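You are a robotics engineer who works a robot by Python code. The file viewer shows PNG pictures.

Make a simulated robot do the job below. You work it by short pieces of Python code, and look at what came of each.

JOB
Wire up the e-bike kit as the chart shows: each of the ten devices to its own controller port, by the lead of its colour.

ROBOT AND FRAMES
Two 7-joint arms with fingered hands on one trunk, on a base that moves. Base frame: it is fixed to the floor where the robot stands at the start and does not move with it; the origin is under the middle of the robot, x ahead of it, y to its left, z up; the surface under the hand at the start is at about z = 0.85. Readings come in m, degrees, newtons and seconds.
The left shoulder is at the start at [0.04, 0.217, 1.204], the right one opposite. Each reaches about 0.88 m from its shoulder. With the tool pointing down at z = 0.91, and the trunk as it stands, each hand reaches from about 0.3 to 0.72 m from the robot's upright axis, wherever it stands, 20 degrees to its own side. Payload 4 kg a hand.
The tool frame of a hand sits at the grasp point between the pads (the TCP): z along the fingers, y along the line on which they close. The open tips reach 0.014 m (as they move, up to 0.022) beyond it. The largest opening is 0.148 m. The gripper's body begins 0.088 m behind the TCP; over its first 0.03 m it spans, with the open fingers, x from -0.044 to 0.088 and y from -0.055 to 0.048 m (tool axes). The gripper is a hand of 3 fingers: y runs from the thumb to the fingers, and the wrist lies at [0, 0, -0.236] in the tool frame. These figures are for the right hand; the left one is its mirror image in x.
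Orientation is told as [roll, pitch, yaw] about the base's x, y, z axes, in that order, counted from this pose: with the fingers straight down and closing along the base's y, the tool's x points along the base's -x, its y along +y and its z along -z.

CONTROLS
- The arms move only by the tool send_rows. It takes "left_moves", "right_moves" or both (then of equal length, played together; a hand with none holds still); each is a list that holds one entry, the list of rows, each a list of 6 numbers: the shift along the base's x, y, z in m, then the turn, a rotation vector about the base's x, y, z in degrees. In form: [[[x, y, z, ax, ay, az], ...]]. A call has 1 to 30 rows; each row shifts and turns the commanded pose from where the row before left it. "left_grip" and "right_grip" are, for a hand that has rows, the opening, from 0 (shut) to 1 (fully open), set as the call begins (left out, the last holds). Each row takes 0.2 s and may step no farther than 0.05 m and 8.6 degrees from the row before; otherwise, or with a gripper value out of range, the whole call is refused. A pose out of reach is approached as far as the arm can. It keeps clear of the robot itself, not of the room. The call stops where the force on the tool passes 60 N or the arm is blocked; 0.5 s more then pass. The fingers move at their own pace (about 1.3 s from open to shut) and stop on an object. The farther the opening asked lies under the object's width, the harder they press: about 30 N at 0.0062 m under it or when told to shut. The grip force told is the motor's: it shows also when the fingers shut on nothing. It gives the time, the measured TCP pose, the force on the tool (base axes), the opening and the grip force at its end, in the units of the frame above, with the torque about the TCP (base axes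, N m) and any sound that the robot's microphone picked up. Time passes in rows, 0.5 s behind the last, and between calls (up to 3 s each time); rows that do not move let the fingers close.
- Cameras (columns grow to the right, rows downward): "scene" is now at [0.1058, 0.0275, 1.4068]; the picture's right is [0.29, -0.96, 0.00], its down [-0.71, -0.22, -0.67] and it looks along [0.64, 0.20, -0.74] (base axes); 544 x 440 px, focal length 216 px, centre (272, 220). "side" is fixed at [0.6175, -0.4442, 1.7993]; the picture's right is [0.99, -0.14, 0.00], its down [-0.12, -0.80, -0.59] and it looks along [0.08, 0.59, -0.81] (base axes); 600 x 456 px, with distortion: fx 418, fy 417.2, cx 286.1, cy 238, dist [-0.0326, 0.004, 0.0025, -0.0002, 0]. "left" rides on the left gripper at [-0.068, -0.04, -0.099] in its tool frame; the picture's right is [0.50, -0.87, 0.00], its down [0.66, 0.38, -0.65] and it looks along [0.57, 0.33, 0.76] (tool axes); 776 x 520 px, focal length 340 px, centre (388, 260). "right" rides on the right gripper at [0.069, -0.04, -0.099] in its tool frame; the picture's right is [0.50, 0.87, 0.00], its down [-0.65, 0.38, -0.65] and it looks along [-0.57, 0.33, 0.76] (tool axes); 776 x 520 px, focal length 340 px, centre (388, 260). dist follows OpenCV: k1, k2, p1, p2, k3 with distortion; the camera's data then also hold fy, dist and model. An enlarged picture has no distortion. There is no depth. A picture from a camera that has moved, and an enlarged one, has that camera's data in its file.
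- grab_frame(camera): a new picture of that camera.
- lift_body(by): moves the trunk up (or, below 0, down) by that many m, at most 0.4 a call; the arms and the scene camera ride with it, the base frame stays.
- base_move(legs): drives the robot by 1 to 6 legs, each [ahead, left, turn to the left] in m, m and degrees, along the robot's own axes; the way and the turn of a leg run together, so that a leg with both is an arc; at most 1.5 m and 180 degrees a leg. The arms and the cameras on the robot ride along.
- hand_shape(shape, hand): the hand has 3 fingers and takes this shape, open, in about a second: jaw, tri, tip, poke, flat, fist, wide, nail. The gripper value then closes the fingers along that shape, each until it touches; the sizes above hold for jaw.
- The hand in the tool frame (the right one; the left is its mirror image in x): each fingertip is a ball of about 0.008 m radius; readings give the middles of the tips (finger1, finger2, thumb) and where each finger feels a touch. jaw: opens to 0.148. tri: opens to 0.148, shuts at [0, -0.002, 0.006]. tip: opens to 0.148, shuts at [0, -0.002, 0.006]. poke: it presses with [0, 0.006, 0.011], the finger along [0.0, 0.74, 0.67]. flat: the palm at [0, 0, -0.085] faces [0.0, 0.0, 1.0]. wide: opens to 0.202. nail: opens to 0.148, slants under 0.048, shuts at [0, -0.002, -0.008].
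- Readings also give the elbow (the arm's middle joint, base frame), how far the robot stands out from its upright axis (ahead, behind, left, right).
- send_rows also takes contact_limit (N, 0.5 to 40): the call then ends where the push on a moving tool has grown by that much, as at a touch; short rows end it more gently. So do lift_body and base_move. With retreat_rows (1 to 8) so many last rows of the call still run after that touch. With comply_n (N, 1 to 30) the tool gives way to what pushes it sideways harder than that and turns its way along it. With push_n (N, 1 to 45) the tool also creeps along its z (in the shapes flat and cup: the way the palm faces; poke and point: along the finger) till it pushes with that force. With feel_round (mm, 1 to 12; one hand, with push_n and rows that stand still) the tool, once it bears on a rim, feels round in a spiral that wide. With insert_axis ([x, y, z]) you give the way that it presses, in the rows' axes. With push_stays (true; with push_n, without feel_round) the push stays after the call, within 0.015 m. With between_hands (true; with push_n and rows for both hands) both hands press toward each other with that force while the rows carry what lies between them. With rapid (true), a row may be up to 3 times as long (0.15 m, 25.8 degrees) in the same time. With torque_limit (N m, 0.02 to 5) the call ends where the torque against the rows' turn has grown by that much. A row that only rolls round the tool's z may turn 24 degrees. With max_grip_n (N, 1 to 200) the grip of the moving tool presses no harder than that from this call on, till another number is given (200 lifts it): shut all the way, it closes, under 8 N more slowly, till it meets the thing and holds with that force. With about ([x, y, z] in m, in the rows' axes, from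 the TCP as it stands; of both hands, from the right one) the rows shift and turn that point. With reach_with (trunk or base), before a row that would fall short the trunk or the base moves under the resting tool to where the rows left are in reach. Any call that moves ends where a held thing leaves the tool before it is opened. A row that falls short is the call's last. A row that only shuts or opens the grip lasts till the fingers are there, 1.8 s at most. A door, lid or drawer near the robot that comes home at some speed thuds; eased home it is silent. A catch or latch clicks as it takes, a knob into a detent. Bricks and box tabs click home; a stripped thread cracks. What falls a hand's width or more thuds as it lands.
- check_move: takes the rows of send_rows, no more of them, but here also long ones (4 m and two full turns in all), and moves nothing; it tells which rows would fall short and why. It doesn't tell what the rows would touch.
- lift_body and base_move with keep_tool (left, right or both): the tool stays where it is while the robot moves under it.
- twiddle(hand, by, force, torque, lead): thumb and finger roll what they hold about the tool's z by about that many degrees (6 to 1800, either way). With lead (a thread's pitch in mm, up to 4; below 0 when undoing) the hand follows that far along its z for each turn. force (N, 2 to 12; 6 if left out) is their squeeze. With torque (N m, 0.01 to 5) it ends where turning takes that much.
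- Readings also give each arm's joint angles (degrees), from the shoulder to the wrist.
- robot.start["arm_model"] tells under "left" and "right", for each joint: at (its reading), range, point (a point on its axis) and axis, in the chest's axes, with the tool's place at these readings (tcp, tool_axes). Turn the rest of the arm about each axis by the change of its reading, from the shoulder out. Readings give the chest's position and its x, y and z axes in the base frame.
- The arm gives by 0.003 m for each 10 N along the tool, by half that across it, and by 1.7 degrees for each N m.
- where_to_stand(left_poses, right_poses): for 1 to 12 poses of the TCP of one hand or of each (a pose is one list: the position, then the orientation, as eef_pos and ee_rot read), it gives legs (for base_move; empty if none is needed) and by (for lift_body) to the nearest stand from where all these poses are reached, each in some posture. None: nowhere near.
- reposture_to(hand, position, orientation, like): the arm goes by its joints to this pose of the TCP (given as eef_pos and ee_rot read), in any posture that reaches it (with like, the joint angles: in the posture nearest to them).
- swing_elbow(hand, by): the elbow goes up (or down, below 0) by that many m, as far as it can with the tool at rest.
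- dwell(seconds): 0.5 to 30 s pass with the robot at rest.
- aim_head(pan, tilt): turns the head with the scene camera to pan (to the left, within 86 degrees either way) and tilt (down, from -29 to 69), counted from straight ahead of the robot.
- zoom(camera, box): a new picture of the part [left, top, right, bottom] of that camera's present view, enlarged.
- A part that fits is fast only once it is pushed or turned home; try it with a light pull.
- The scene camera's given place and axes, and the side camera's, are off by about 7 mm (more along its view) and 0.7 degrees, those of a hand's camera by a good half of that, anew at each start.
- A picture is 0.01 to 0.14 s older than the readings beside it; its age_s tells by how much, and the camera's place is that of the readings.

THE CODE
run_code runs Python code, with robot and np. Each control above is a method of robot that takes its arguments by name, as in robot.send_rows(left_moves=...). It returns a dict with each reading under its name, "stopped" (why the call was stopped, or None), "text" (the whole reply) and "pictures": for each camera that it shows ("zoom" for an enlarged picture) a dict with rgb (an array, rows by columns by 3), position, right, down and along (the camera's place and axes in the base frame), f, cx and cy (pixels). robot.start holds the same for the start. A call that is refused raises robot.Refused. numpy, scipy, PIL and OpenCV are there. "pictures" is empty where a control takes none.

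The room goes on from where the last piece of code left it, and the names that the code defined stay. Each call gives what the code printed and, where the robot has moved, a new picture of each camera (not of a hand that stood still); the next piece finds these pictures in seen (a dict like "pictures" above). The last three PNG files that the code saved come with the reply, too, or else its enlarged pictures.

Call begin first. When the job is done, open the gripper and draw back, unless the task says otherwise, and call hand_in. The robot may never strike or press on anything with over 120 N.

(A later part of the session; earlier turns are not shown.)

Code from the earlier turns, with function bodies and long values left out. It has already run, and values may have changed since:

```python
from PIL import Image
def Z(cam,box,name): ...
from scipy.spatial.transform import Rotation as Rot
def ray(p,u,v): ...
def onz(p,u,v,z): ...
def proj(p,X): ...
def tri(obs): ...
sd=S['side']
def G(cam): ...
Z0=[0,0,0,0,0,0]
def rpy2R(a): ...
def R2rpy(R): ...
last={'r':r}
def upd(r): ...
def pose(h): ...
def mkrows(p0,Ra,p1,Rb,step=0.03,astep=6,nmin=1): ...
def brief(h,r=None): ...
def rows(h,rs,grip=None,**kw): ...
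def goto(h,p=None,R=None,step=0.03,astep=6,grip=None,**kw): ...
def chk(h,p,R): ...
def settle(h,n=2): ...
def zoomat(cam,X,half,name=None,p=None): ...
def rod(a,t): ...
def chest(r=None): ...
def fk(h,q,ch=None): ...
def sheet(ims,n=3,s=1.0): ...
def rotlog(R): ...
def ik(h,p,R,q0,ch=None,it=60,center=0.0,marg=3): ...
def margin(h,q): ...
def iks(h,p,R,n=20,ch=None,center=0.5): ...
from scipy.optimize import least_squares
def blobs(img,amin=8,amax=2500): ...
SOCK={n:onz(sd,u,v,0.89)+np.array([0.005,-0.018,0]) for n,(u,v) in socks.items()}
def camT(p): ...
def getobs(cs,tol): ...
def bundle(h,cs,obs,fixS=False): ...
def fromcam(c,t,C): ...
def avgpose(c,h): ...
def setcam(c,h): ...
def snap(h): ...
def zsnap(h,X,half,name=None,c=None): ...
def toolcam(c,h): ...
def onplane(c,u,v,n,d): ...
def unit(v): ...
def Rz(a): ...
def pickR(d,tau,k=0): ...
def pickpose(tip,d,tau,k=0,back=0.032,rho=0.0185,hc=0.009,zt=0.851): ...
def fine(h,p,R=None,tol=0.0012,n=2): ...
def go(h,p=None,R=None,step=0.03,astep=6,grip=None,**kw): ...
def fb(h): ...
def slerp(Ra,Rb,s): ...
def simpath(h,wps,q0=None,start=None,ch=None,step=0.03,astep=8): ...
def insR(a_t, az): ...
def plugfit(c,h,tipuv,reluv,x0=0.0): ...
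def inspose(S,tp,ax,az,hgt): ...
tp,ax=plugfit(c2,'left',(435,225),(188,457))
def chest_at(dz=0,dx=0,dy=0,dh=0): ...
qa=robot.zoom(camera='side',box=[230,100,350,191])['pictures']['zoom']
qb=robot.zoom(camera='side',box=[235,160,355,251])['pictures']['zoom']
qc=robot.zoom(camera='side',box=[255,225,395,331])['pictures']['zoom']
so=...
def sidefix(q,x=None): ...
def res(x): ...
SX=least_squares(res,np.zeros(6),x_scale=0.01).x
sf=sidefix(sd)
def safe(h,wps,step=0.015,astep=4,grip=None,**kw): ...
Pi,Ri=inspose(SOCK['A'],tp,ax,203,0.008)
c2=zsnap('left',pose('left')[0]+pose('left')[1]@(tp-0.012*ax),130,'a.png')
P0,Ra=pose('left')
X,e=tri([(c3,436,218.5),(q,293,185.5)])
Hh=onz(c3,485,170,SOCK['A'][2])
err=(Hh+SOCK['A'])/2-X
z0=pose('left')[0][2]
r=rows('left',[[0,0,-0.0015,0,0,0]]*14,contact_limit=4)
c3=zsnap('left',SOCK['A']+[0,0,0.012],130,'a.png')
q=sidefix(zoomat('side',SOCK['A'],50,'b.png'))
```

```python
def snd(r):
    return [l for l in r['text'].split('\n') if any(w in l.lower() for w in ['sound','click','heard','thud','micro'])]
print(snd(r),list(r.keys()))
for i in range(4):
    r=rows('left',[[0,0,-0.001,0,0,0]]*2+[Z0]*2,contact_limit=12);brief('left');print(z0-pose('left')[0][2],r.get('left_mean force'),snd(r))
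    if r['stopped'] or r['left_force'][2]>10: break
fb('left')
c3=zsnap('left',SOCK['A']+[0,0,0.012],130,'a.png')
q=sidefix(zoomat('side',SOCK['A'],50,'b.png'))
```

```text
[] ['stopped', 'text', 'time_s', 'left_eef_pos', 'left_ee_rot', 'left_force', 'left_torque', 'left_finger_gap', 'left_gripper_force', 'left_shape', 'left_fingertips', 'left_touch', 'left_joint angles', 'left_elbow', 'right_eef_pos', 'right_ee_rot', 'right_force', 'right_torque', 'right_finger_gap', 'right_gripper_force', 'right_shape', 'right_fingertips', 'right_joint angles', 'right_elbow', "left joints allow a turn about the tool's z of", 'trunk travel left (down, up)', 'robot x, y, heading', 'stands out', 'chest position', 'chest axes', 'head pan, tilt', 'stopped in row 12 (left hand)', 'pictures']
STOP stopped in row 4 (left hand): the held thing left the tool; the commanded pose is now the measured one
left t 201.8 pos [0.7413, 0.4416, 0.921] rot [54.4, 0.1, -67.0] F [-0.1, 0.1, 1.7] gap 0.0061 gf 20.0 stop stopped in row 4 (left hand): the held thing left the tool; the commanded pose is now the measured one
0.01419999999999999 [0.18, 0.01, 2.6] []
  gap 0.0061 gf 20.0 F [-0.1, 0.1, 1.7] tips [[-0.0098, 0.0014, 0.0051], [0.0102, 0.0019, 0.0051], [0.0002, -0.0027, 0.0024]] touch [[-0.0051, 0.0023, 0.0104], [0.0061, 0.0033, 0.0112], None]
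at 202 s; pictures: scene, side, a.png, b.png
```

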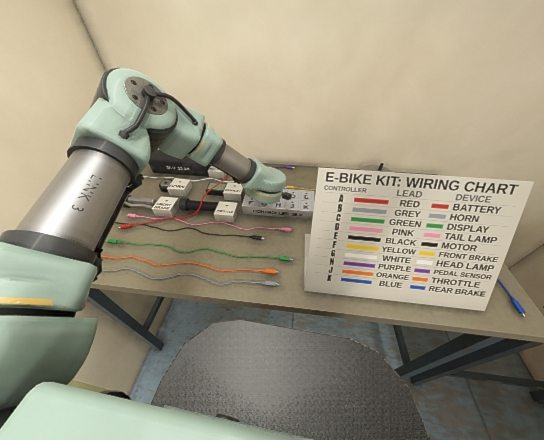

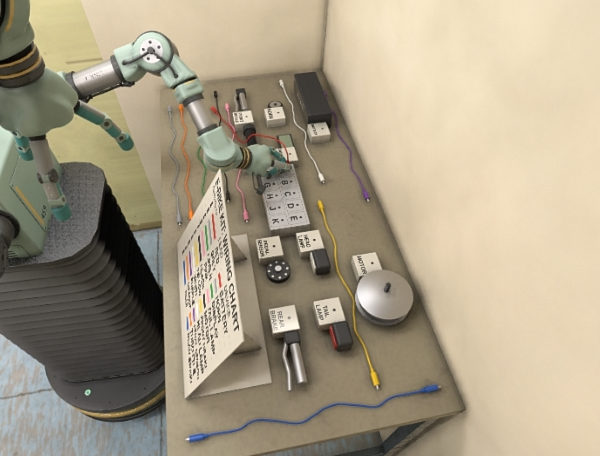

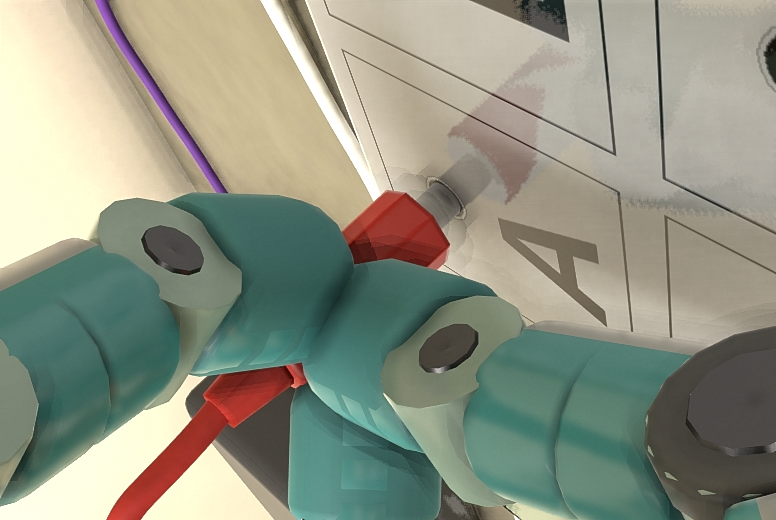

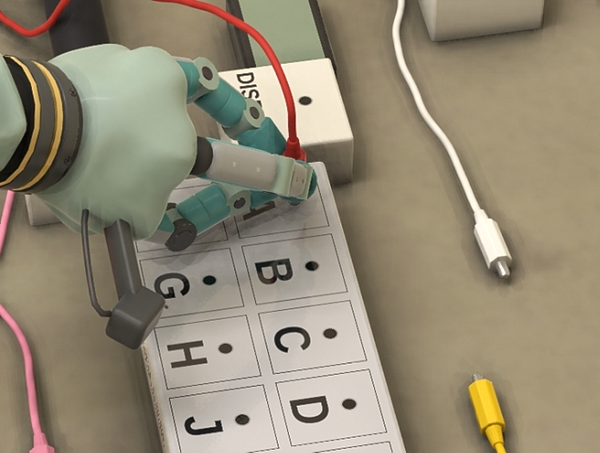

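```python
try:
    r=rows('left',[Z0]*8,push_n=8,insert_axis=[0,0,-1])
except robot.Refused as e:
    print(e)
    r=rows('left',[Z0]*8,push_n=8,insert_axis=[0,0,-1],feel_round=1)
brief('left');print(z0-pose('left')[0][2],r.get('left_mean force'),snd(r));fb('left');print(r['text'][-600:])
c3=zsnap('left',SOCK['A']+[0,0,0.012],130,'a.png')
```

```text
STOP stopped in row 3 (left hand): the held thing left the tool; the commanded pose is now the measured one
left t 203.4 pos [0.7412, 0.4414, 0.9207] rot [54.5, -0.1, -66.9] F [0.1, -0.7, 1.7] gap 0.0061 gf 20.7 stop stopped in row 3 (left hand): the held thing left the tool; the commanded pose is now the measured one
0.014500000000000068 [0.1, 0.45, 2.94] []
  gap 0.0061 gf 20.7 F [0.1, -0.7, 1.7] tips [[-0.0098, 0.0014, 0.0051], [0.0102, 0.0019, 0.0051], [0.0002, -0.0027, 0.0024]] touch [[-0.0054, 0.0029, 0.0116], [0.0064, 0.0027, 0.0106], None]
.0407, 0.0058], [-0.0005, -0.0826, 0.0064]]
right_joint angles: [168.7, 29.9, -129.5, 76.1, -100.5, 158.6, 57.1]
right_elbow: [0.1706, -0.1037, 1.466]
left joints allow a turn about the tool's z of: [100.0, -260.0]
trunk travel left (down, up): [-0.32, 0.186]
robot x, y, heading: [0.0503, 0.2775, -0.6]
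stands out: [0.714, 0.276, 0.334, 0.461]
chest position: [0.0547, 0.2761, 1.1482]
chest axes: [[1.0, -0.005, -0.0039], [0.005, 1.0, 0.0008], [0.0039, -0.0008, 1.0]]
head pan, tilt: [10.0, 45.0]
stopped in row 3 (left hand): the held thing left the tool; the commanded pose is now the measured one
at 203 s; pictures: scene, side, a.png
```

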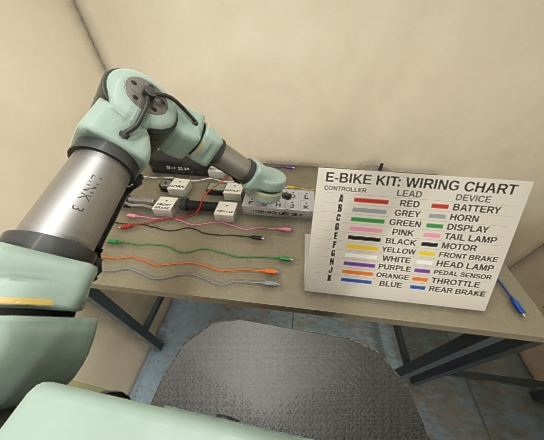

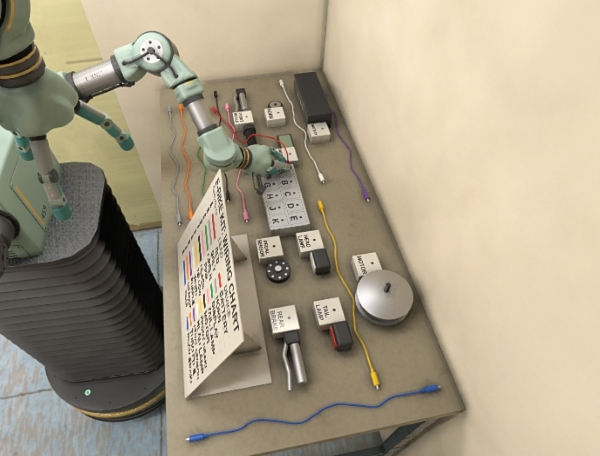

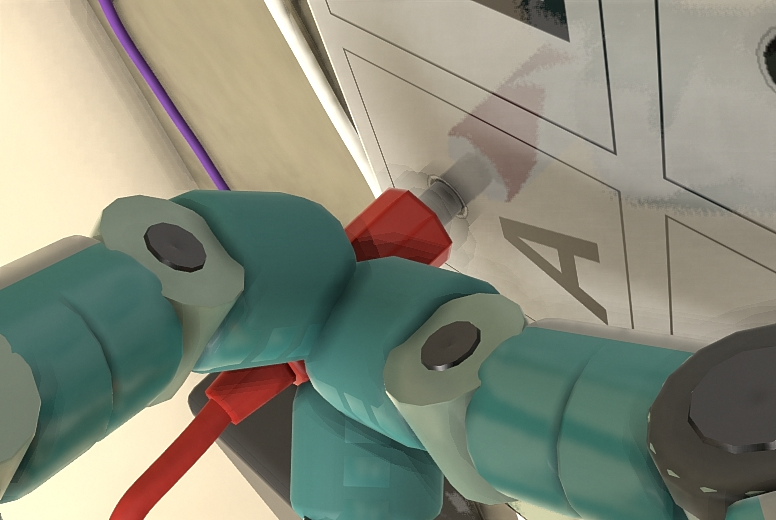

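```python
for i in range(5):
    r=rows('left',[[0,0,-0.0015,0,0,0]]);brief('left');print(z0-pose('left')[0][2],snd(r));fb('left')
    if r['left_force'][2]>10: break
c3=zsnap('left',SOCK['A']+[0,0,0.012],130,'a.png')
```

```text
left t 206.1 pos [0.7409, 0.4413, 0.9206] rot [54.6, -0.1, -66.9] F [0.4, 0.3, 4.1] gap 0.0061 gf 20.2 stop None
0.014600000000000057 []
  gap 0.0061 gf 20.2 F [0.4, 0.3, 4.1] tips [[-0.0098, 0.0014, 0.0051], [0.0102, 0.0019, 0.0051], [0.0002, -0.0027, 0.0024]] touch [[-0.0054, 0.003, 0.0116], [0.0062, 0.0034, 0.011], None]
left t 206.5 pos [0.741, 0.4413, 0.9205] rot [54.6, -0.1, -66.9] F [-0.4, 0.0, 5.1] gap 0.0061 gf 19.9 stop None
0.014700000000000046 []
  gap 0.0061 gf 19.9 F [-0.4, 0.0, 5.1] tips [[-0.0098, 0.0014, 0.0051], [0.0102, 0.0019, 0.0051], [0.0002, -0.0027, 0.0024]] touch [[-0.0061, 0.0027, 0.0115], [0.0062, 0.0033, 0.0111], None]
left t 206.9 pos [0.7414, 0.4405, 0.9202] rot [54.7, -0.1, -67.0] F [0.3, -0.2, 7.0] gap 0.0061 gf 20.4 stop None
0.015000000000000013 []
  gap 0.0061 gf 20.4 F [0.3, -0.2, 7.0] tips [[-0.0098, 0.0014, 0.0051], [0.0102, 0.0019, 0.0051], [0.0002, -0.0027, 0.0024]] touch [[-0.0061, 0.0027, 0.011], [0.0059, 0.0039, 0.0115], None]
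left t 207.7 pos [0.7424, 0.4406, 0.9162] rot [54.5, 0.0, -67.1] F [-0.1, -0.8, 3.6] gap 0.0066 gf 20.6 stop None
0.019000000000000017 []
  gap 0.0066 gf 20.6 F [-0.1, -0.8, 3.6] tips [[-0.0098, 0.0014, 0.0051], [0.0102, 0.0019, 0.0051], [0.0002, -0.0027, 0.0024]] touch [[-0.0069, 0.0032, 0.0107], [0.006, 0.0041, 0.0113], None]
left t 208.1 pos [0.7423, 0.4407, 0.9158] rot [54.5, 0.0, -67.1] F [-0.3, -1.5, 4.6] gap 0.0066 gf 19.5 stop None
0.019400000000000084 []
  gap 0.0066 gf 19.5 F [-0.3, -1.5, 4.6] tips [[-0.0098, 0.0014, 0.0051], [0.0102, 0.0019, 0.0051], [0.0002, -0.0027, 0.0024]] touch [[-0.0063, 0.0029, 0.0112], [0.0059, 0.0035, 0.0115], None]
at 208 s; pictures: scene, left, side, a.png
```

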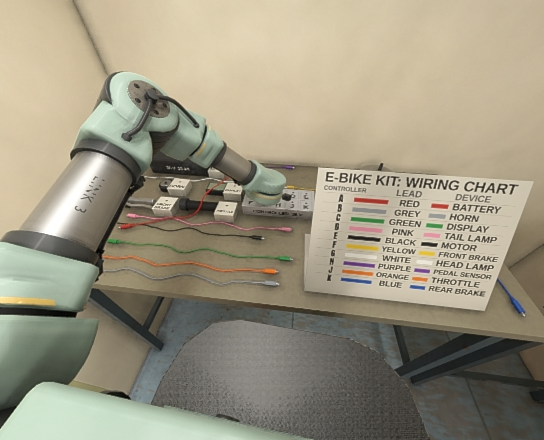

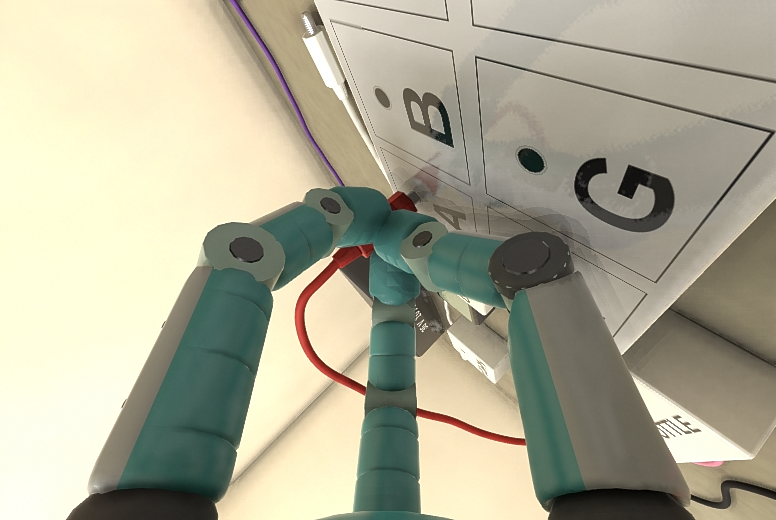

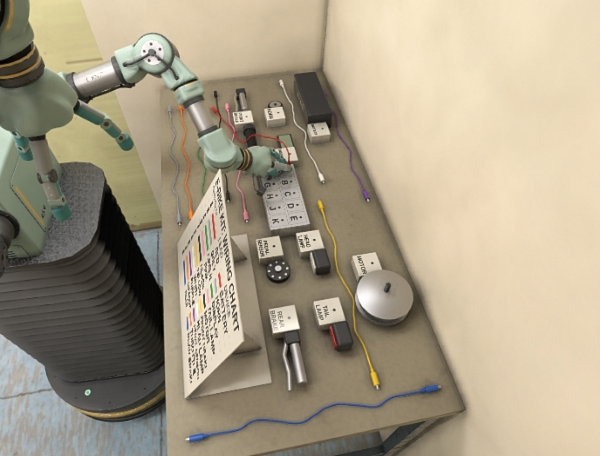

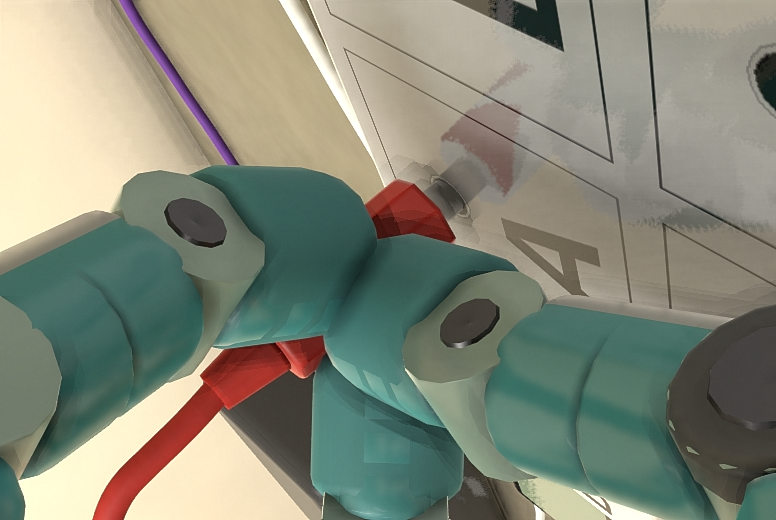

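```python
r=rows('left',[[0,0,0.0025,0,0,0]]);r=upd(robot.dwell(seconds=1));brief('left');fb('left')
c3=zsnap('left',SOCK['A']+[0,0,0.012],90,'a.png')
q=sidefix(zoomat('side',SOCK['A']+[0,0,0.02],35,'b.png'))
print(proj(c3,SOCK['A']),proj(c3,SOCK['A']+[0,0,0.043]),proj(q,SOCK['A']),proj(q,SOCK['A']+[0,0,0.043]))
```

```text
left t 211.7 pos [0.7422, 0.4408, 0.9159] rot [54.4, 0.0, -66.9] F [0.5, -0.9, 1.7] gap 0.0066 gf 19.9 stop None
  gap 0.0066 gf 19.9 F [0.5, -0.9, 1.7] tips [[-0.0098, 0.0014, 0.0051], [0.0102, 0.0019, 0.0051], [0.0002, -0.0027, 0.0024]] touch [[-0.0062, 0.0033, 0.011], [0.0058, 0.0034, 0.0098], None]
[475.9177 181.8822] [156.2809 482.8435] [292.1859 228.8237] [292.4618 140.1201]
at 212 s; pictures: scene, side, a.png, b.png
```

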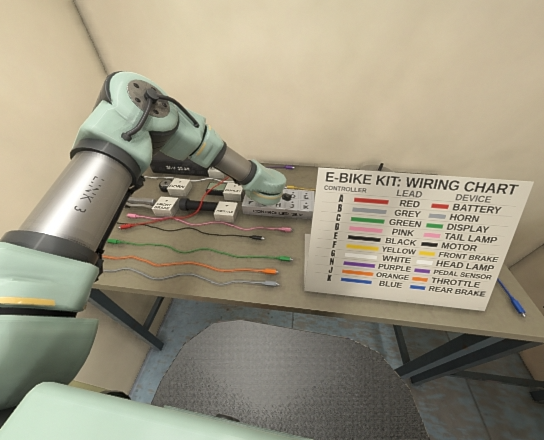

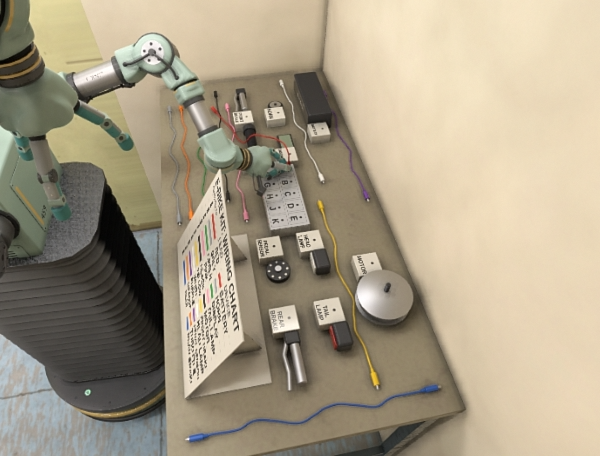

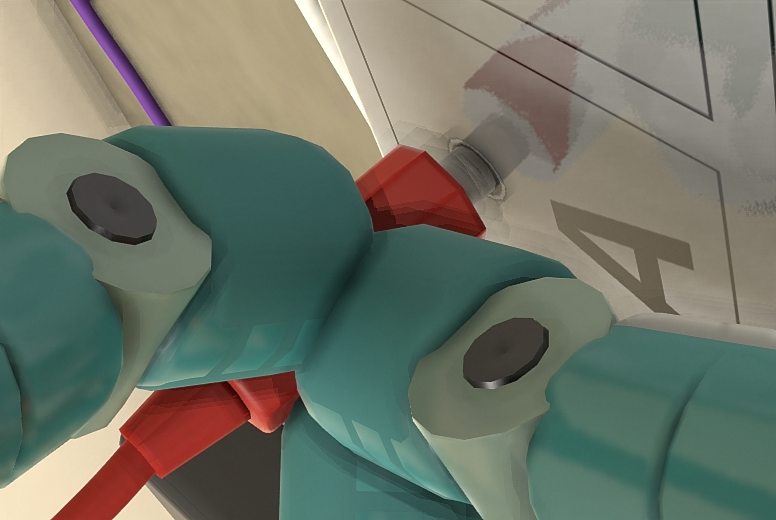

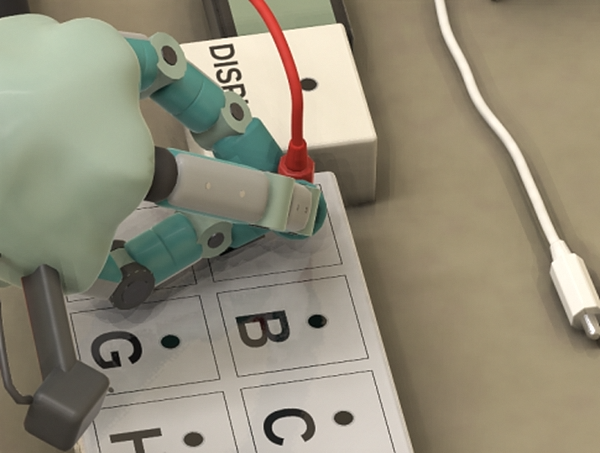

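```python
r=rows('left',[Z0]*4,grip=0.15);brief('left');fb('left')
r=upd(robot.dwell(seconds=1))
c3=zsnap('left',SOCK['A']+[0,0,0.015],130,'a.png')
q=sidefix(zoomat('side',SOCK['A']+[0,0,0.02],35,'b.png'))
```

```text
left t 215.9 pos [0.7421, 0.441, 0.9164] rot [54.0, 0.1, -67.0] F [-0.5, -0.2, 3.3] gap 0.0227 gf 0.0 stop None
  gap 0.0227 gf 0.0 F [-0.5, -0.2, 3.3] tips [[-0.0174, 0.0101, 0.005], [0.0175, 0.0108, 0.0063], [-0.0002, -0.0189, 0.006]] touch [None, None, [-0.0005, -0.0576, -0.0352]]
at 217 s; pictures: scene, left, side, a.png, b.png
```

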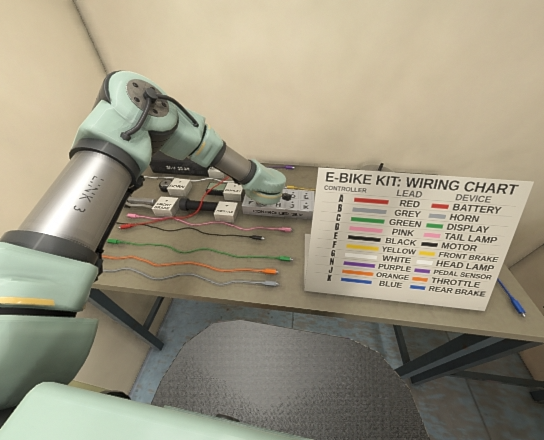

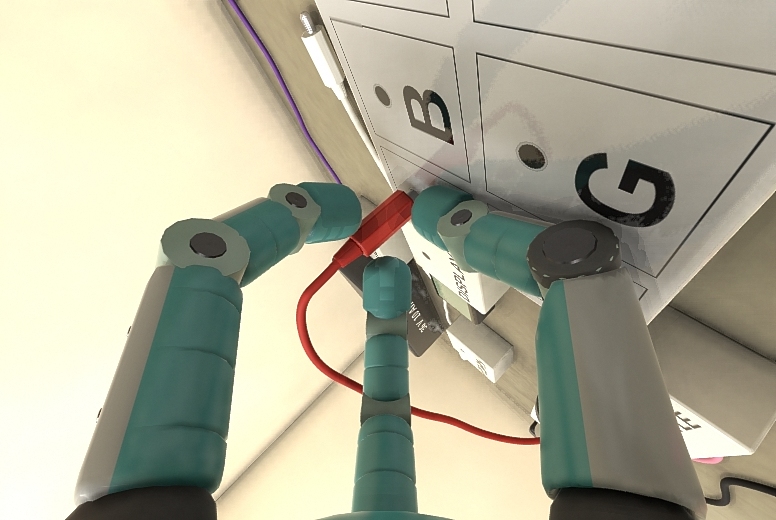

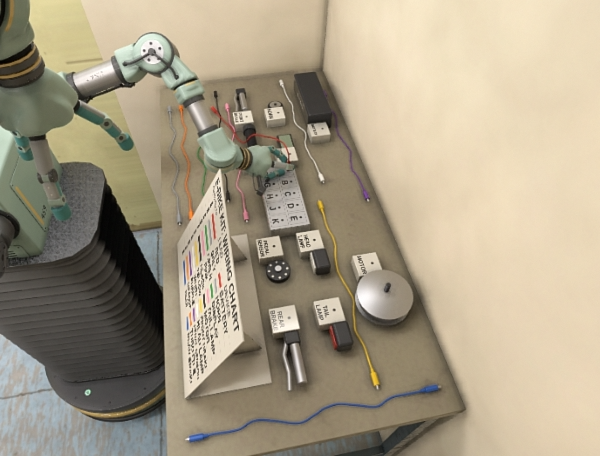

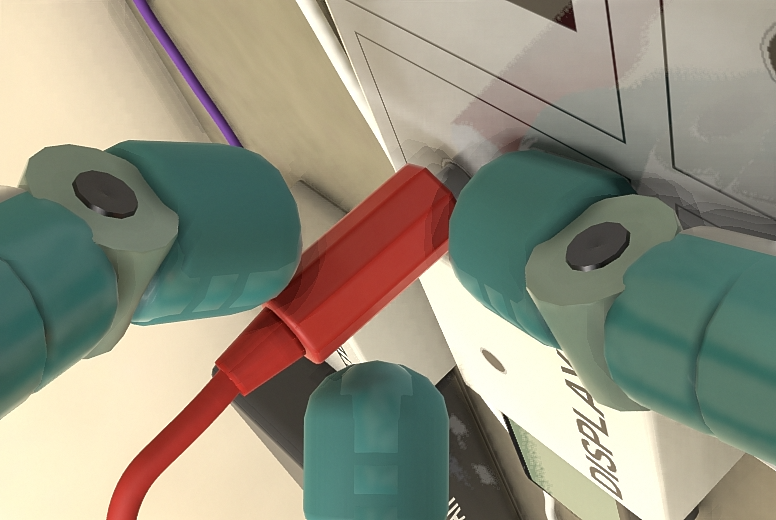

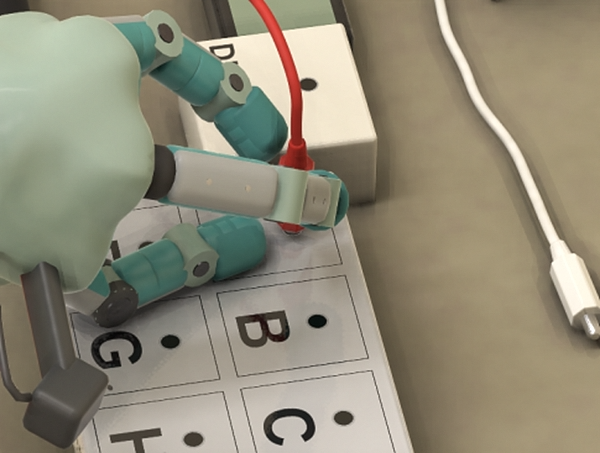

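```python
rows('left',[[0,0,0.003,0,0,0]]*2+[Z0]);rows('left',[Z0]*2,grip=0.2)
def axth(th): return np.array([0,-np.sin(np.radians(th)),np.cos(np.radians(th))])
Gp=SOCK['A']+[0.0012,0,0.0245]
Rg=insR(axth(22),203);Pg=Gp-Rg@np.array([0,0,0.010])
safe('left',[(Pg,Rg)],step=0.004,astep=3);fine('left',Pg,Rg,tol=0.0008);brief('left');fb('left');print(Pg)
c3=zsnap('left',SOCK['A']+[0,0,0.02],130,'a.png')
q=sidefix(zoomat('side',SOCK['A']+[0,0,0.02],35,'b.png'))
```

```text
left t 222.7 pos [0.753, 0.4464, 0.9251] rot [21.9, -0.1, -66.6] F [-0.1, 0.1, -0.3] gap 0.0295 gf 0.0 stop None
  gap 0.0295 gf 0.0 F [-0.1, 0.1, -0.3] tips [[-0.0197, 0.0116, 0.0061], [0.0197, 0.0115, 0.0066], [-0.0003, -0.0217, 0.0069]] touch None
[0.7534 0.4472 0.9249]
at 223 s; pictures: scene, left, side, a.png, b.png
```

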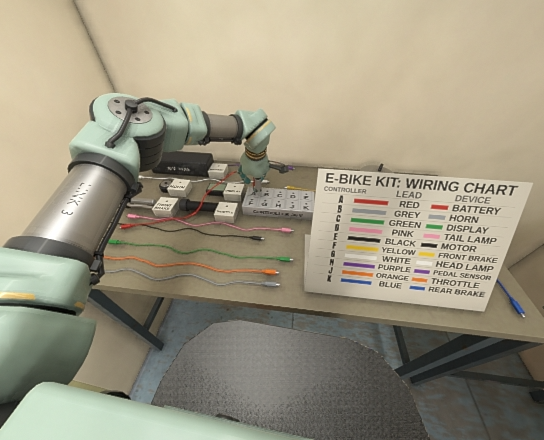

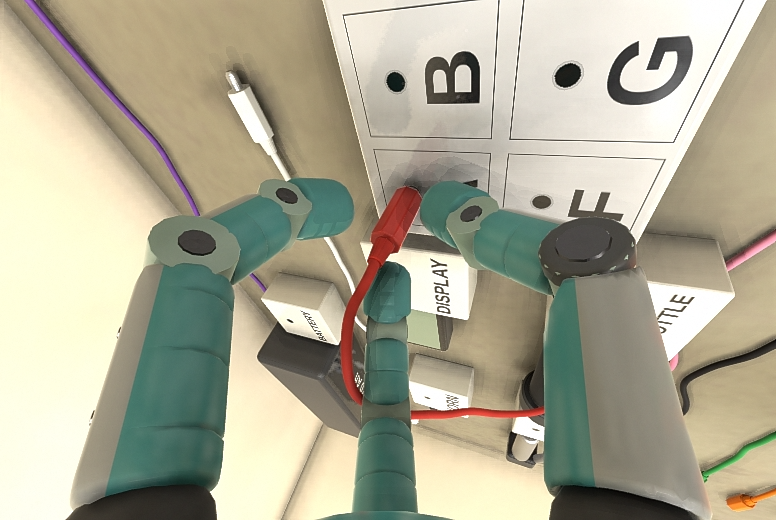

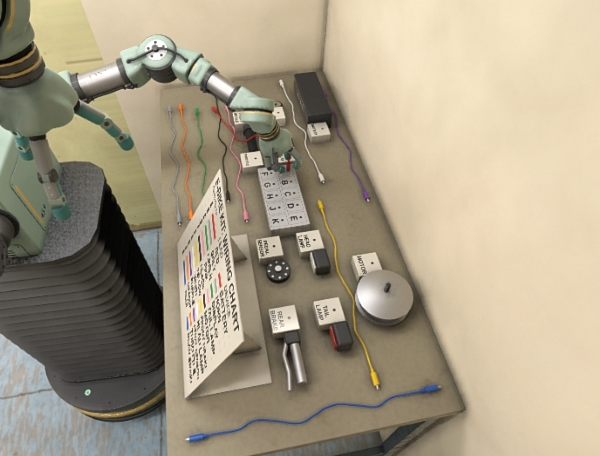

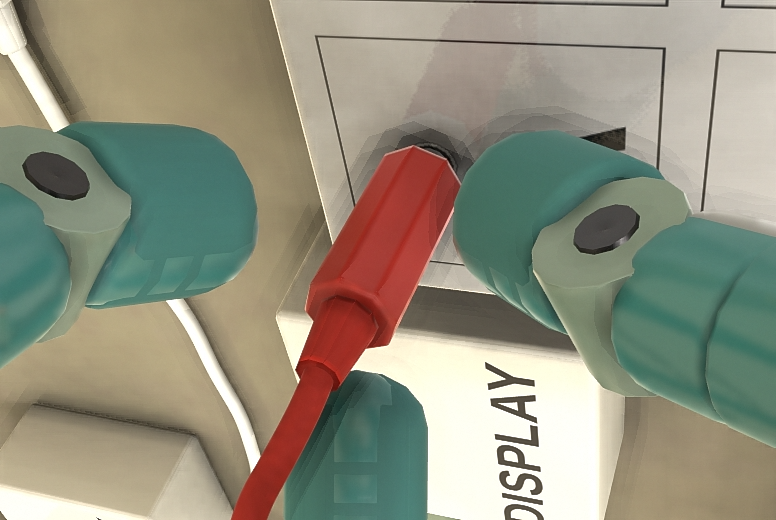

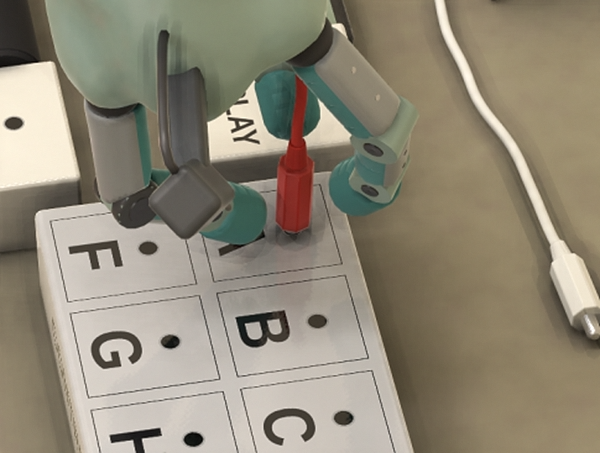

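```python
rows('left',[Z0]*5,grip=0,max_grip_n=30);brief('left');fb('left');z0=pose('left')[0][2]
for i in range(10):
    r=rows('left',[[0,0,-0.0015,0,0,0]]);r2=upd(robot.dwell(seconds=0.5));print(round(z0-pose('left')[0][2],4),r2.get('left_mean force'),snd(r),snd(r2))
    if r2['left_force'][2]>18: break
fb('left')
c3=zsnap('left',SOCK['A']+[0,0,0.02],130,'a.png')
q=sidefix(zoomat('side',SOCK['A']+[0,0,0.02],35,'b.png'))
```

```text
left t 228.1 pos [0.7527, 0.4463, 0.9246] rot [21.8, -0.1, -66.6] F [-0.6, -0.4, 0.1] gap 0.0087 gf 20.8 stop None
  gap 0.0087 gf 20.8 F [-0.6, -0.4, 0.1] tips [[-0.0111, 0.0051, 0.005], [0.0097, 0.005, 0.0056], [-0.0004, -0.0106, 0.0052]] touch [[-0.0062, 0.004, 0.0047], [0.0058, 0.0042, 0.005], [-0.0002, -0.0074, 0.0068]]
-0.0003 [-1.51, 0.42, 1.47] [] []
-0.0015 [-1.78, -0.09, 2.84] [] []
-0.0012 [-1.79, 0.39, 5.01] [] []
0.0002 [-3.15, 0.06, 7.47] [] []
0.0004 [-2.95, 0.52, 8.79] [] []
0.0007 [-3.51, 0.55, 10.56] [] []
0.0024 [-3.12, 0.8, 12.23] [] []
0.0026 [-4.33, 0.78, 13.86] [] []
0.0015 [-3.76, 1.33, 16.72] [] []
0.0031 [-4.64, 1.35, 18.81] [] []
  gap 0.0097 gf 29.9 F [-5.2, 0.7, 19.0] tips [[-0.0106, 0.0071, 0.0052], [0.0104, 0.0067, 0.0062], [0.0001, -0.0082, 0.0035]] touch [[-0.0075, 0.0062, 0.0034], [0.0047, 0.0053, 0.0052], [-0.0009, -0.0041, 0.005]]
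at 237 s; pictures: scene, left, side, a.png, b.png
```

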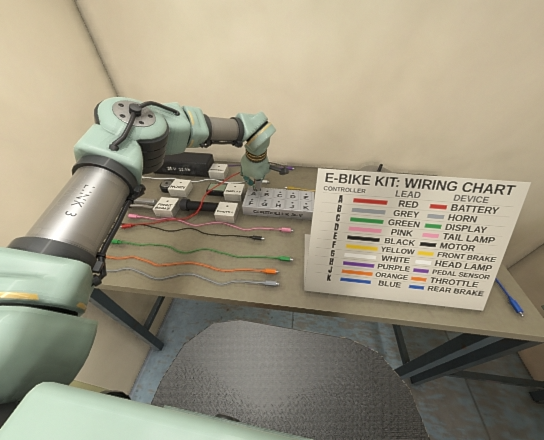

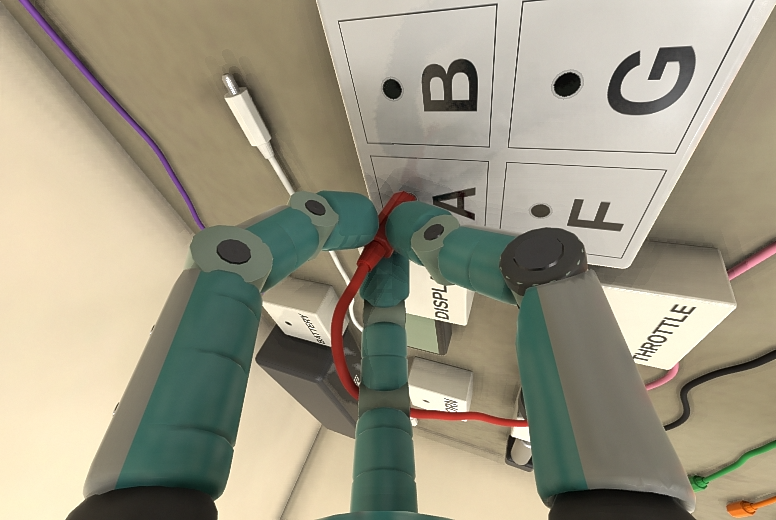

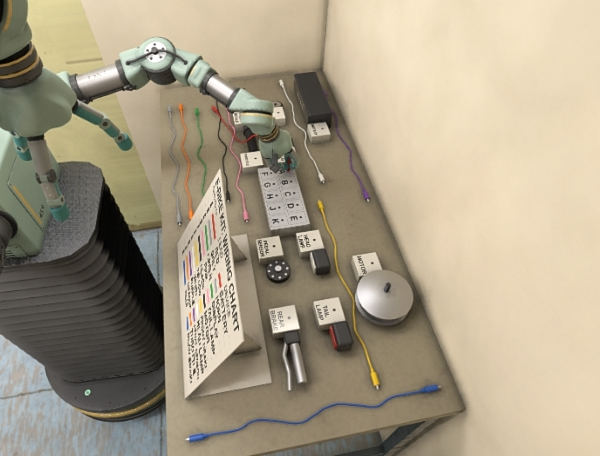

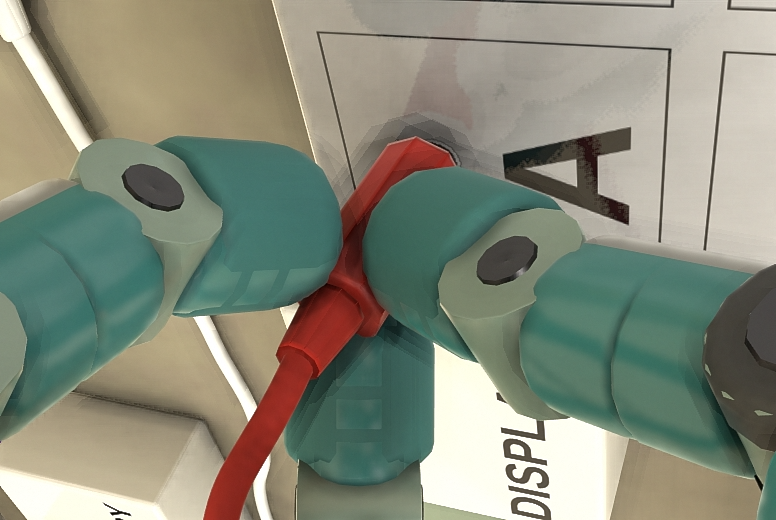

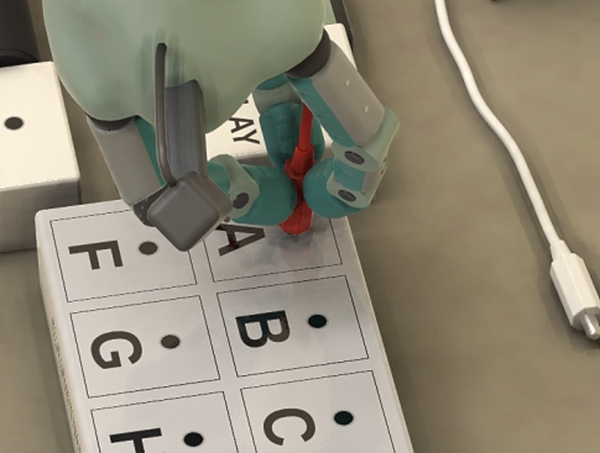

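```python
def step(h,d,rv=(0,0,0),**kw):
    r=rows(h,[list(map(float,np.r_[d,rv]))],**kw);r2=upd(robot.dwell(seconds=0.5))
    print(r2[h+'_eef_pos'],r2[h+'_ee_rot'],r2.get(h+'_mean force'),r2[h+'_torque'],snd(r),snd(r2));return np.array(r2.get(h+'_mean force'))
for i in range(4): F=step('left',[0,0,0.0032])
for i in range(7):
    F=step('left',[0,0,0.001])
    if F[2]<-3.5: break
fb('left')
c3=zsnap('left',SOCK['A']+[0,0,0.02],130,'a.png')
q=sidefix(zoomat('side',SOCK['A']+[0,0,0.02],35,'b.png'))
```

```text
[0.7546, 0.4454, 0.9206] [22.1, -0.2, -66.5] [-3.21, 1.16, 11.73] [0.05, 0.05, 0.05] [] []
[0.7544, 0.4456, 0.9208] [22.1, 0.0, -66.5] [-2.48, 0.57, 6.35] [0.0, 0.04, -0.01] [] []
[0.7535, 0.4455, 0.921] [21.8, -0.2, -66.6] [-3.24, 0.43, 2.38] [0.02, 0.06, 0.0] [] []
[0.7539, 0.4467, 0.9219] [21.6, 0.0, -66.6] [-2.53, -0.13, 0.08] [-0.06, 0.09, 0.02] [] []
[0.7532, 0.4458, 0.9226] [21.7, -0.1, -66.5] [-2.53, -0.3, -0.33] [-0.03, 0.09, -0.03] [] []
[0.7533, 0.446, 0.9228] [21.6, -0.1, -66.6] [-2.56, -0.59, -2.12] [-0.09, 0.11, 0.0] [] []
[0.7533, 0.446, 0.9228] [21.6, -0.1, -66.6] [-2.33, -0.8, -2.54] [-0.1, 0.07, -0.02] [] []
[0.754, 0.4459, 0.9231] [21.6, -0.1, -66.5] [-2.72, -0.1, -4.08] [-0.05, 0.09, 0.05] [] []
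  gap 0.0089 gf 29.9 F [-2.9, -0.2, -4.0] tips [[-0.0111, 0.0039, 0.0057], [0.0105, 0.0051, 0.0056], [0.0003, -0.0098, 0.0045]] touch [[-0.0061, 0.004, 0.005], [0.006, 0.0033, 0.0058], [0.0002, -0.0068, 0.0062]]
at 245 s; pictures: scene, side, a.png, b.png
```

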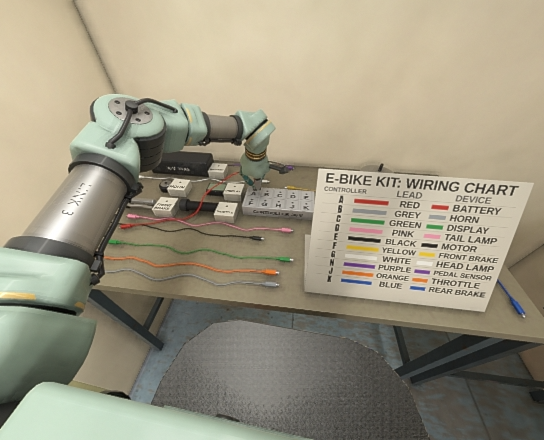

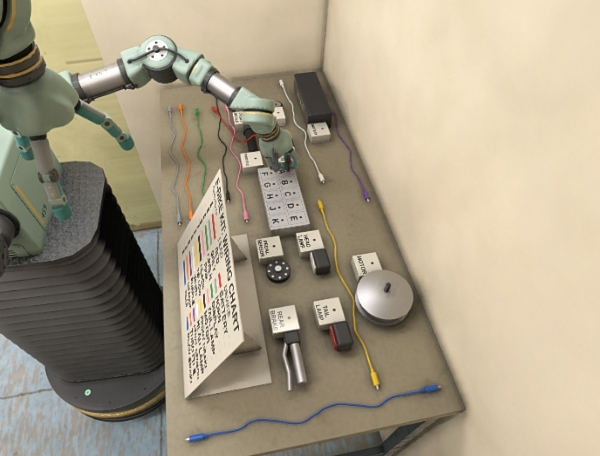

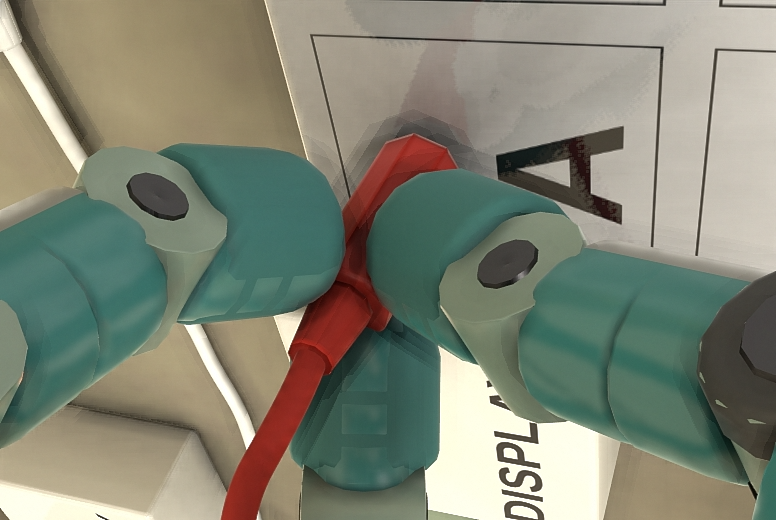

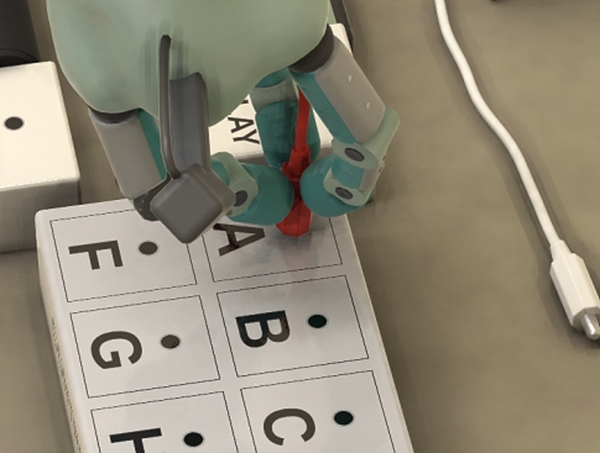

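```python
step('left',[0,0,-0.003])
for i in range(4): F=step('left',[-0.001,0,0])
q=sidefix(zoomat('side',SOCK['A']+[0,0,0.02],35,'b.png'))
c3=zsnap('left',SOCK['A']+[0,0,0.02],130,'a.png')
print(proj(c3,SOCK['A']),proj(c3,SOCK['A']+[0,0,0.043]),proj(q,SOCK['A']),proj(q,SOCK['A']+[0,0,0.043]))
```

```text
[0.7539, 0.4461, 0.9229] [21.8, -0.1, -66.6] [-2.9, -1.11, -0.26] [-0.03, 0.11, 0.05] [] []
[0.7525, 0.4465, 0.9216] [21.9, -0.2, -66.6] [-2.0, -0.77, -0.1] [-0.04, 0.1, 0.04] [] []
[0.7525, 0.4461, 0.9238] [21.9, -0.2, -66.6] [-1.39, -0.51, 0.14] [-0.04, 0.08, 0.0] [] []
[0.7519, 0.4457, 0.9232] [21.9, -0.1, -66.6] [-0.42, 0.4, -2.0] [0.01, 0.03, -0.01] [] []
[0.7514, 0.4454, 0.9229] [22.0, -0.1, -66.6] [0.47, 0.95, -2.1] [0.0, -0.01, 0.01] [] []
[435.2024 167.0417] [329.5061 391.3984] [292.1859 228.8237] [292.4618 140.1201]
at 251 s; pictures: scene, side, b.png, a.png
```

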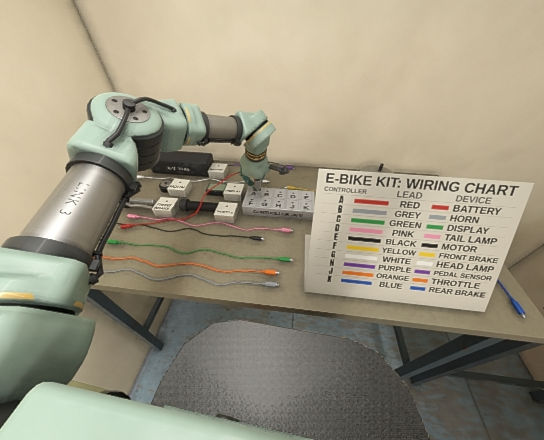

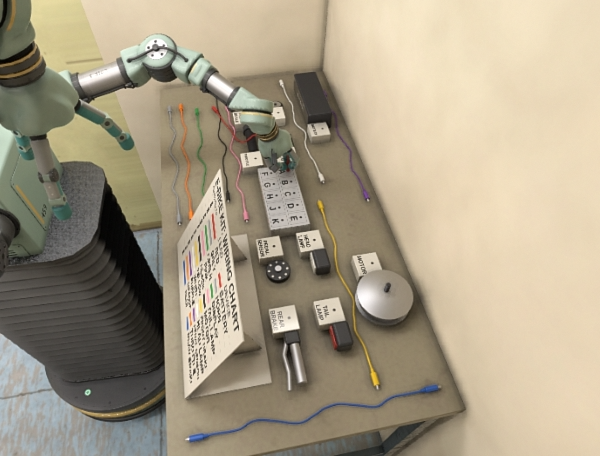

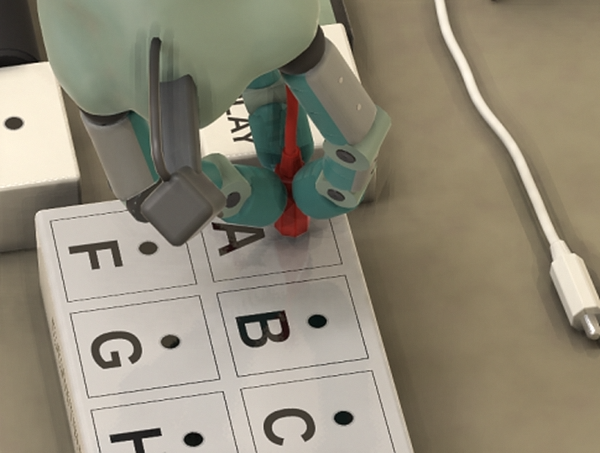

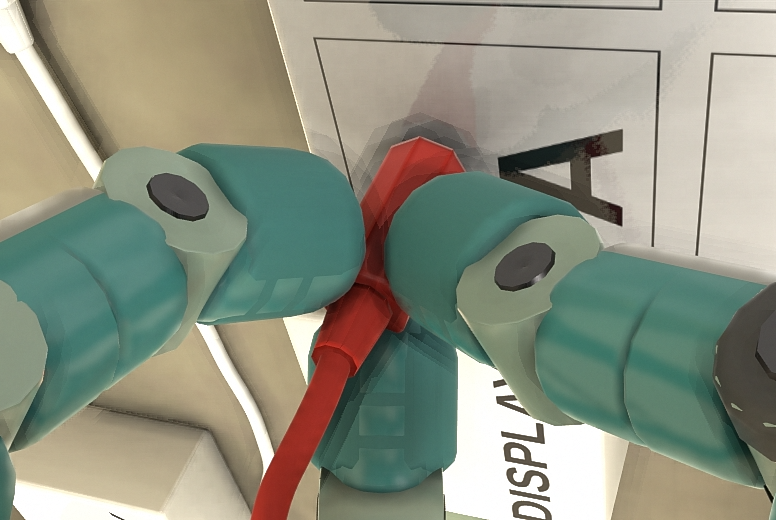

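```python
for i in range(6):
    F=step('left',[-0.0002,0,-0.002])
    if F[2]>10: break
q1=sidefix(zoomat('side',SOCK['A']+[0,0,0.02],35))
for i in range(8):
    F=step('left',[0.0002,0,0.002])
    if F[2]<-3: break
q2=sidefix(zoomat('side',SOCK['A']+[0,0,0.02],35))
step('left',[0,0,-0.002])
rows('left',[Z0]*4,grip=0.2)
q=sidefix(zoomat('side',SOCK['A']+[0,0,0.02],35))
Image.fromarray(sheet([q1['rgb'],q2['rgb'],q['rgb']])).save('b.png')
c3=zsnap('left',SOCK['A']+[0,0,0.02],130,'a.png')
```

```text
[0.7505, 0.4452, 0.9234] [21.8, -0.1, -66.6] [0.75, 1.58, -0.16] [0.03, 0.0, 0.02] [] []
[0.7512, 0.4443, 0.9229] [22.0, -0.1, -66.4] [-0.05, 2.53, -0.14] [0.02, 0.02, -0.01] [] []
[0.7507, 0.4442, 0.9225] [22.1, -0.3, -66.4] [0.9, 1.87, 3.61] [0.05, -0.02, 0.0] [] []
[0.7492, 0.4455, 0.9221] [22.2, -0.3, -66.4] [1.13, 1.74, 5.62] [0.04, -0.04, -0.01] [] []
[0.749, 0.4455, 0.9219] [22.2, -0.3, -66.5] [0.51, 1.9, 8.23] [0.05, -0.06, 0.01] [] []
[0.7489, 0.4455, 0.9223] [22.3, -0.3, -66.6] [0.69, 1.78, 11.31] [0.04, -0.05, 0.0] [] []
[0.7489, 0.4456, 0.9224] [22.3, -0.3, -66.6] [0.84, 1.88, 9.51] [0.02, -0.05, 0.03] [] []
[0.7489, 0.4456, 0.9225] [22.2, -0.3, -66.6] [1.31, 1.31, 7.89] [0.06, -0.05, 0.02] [] []
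[0.7493, 0.4455, 0.9227] [22.2, -0.1, -66.6] [0.38, 2.03, 2.95] [0.03, -0.03, 0.02] [] []
[0.749, 0.4458, 0.9228] [22.0, -0.1, -66.6] [1.54, 1.19, 1.6] [0.03, -0.02, 0.01] [] []
[0.7491, 0.446, 0.9234] [21.8, -0.1, -66.6] [1.12, -0.3, -0.35] [0.01, 0.02, -0.01] [] []
[0.7494, 0.446, 0.9237] [21.7, -0.1, -66.6] [0.63, 0.74, -3.29] [-0.03, 0.04, -0.03] [] []
[0.7495, 0.4458, 0.9232] [21.8, -0.1, -66.6] [0.08, 0.88, -0.47] [0.01, 0.06, 0.02] [] []
at 268 s; pictures: scene, left, side, b.png, a.png
```

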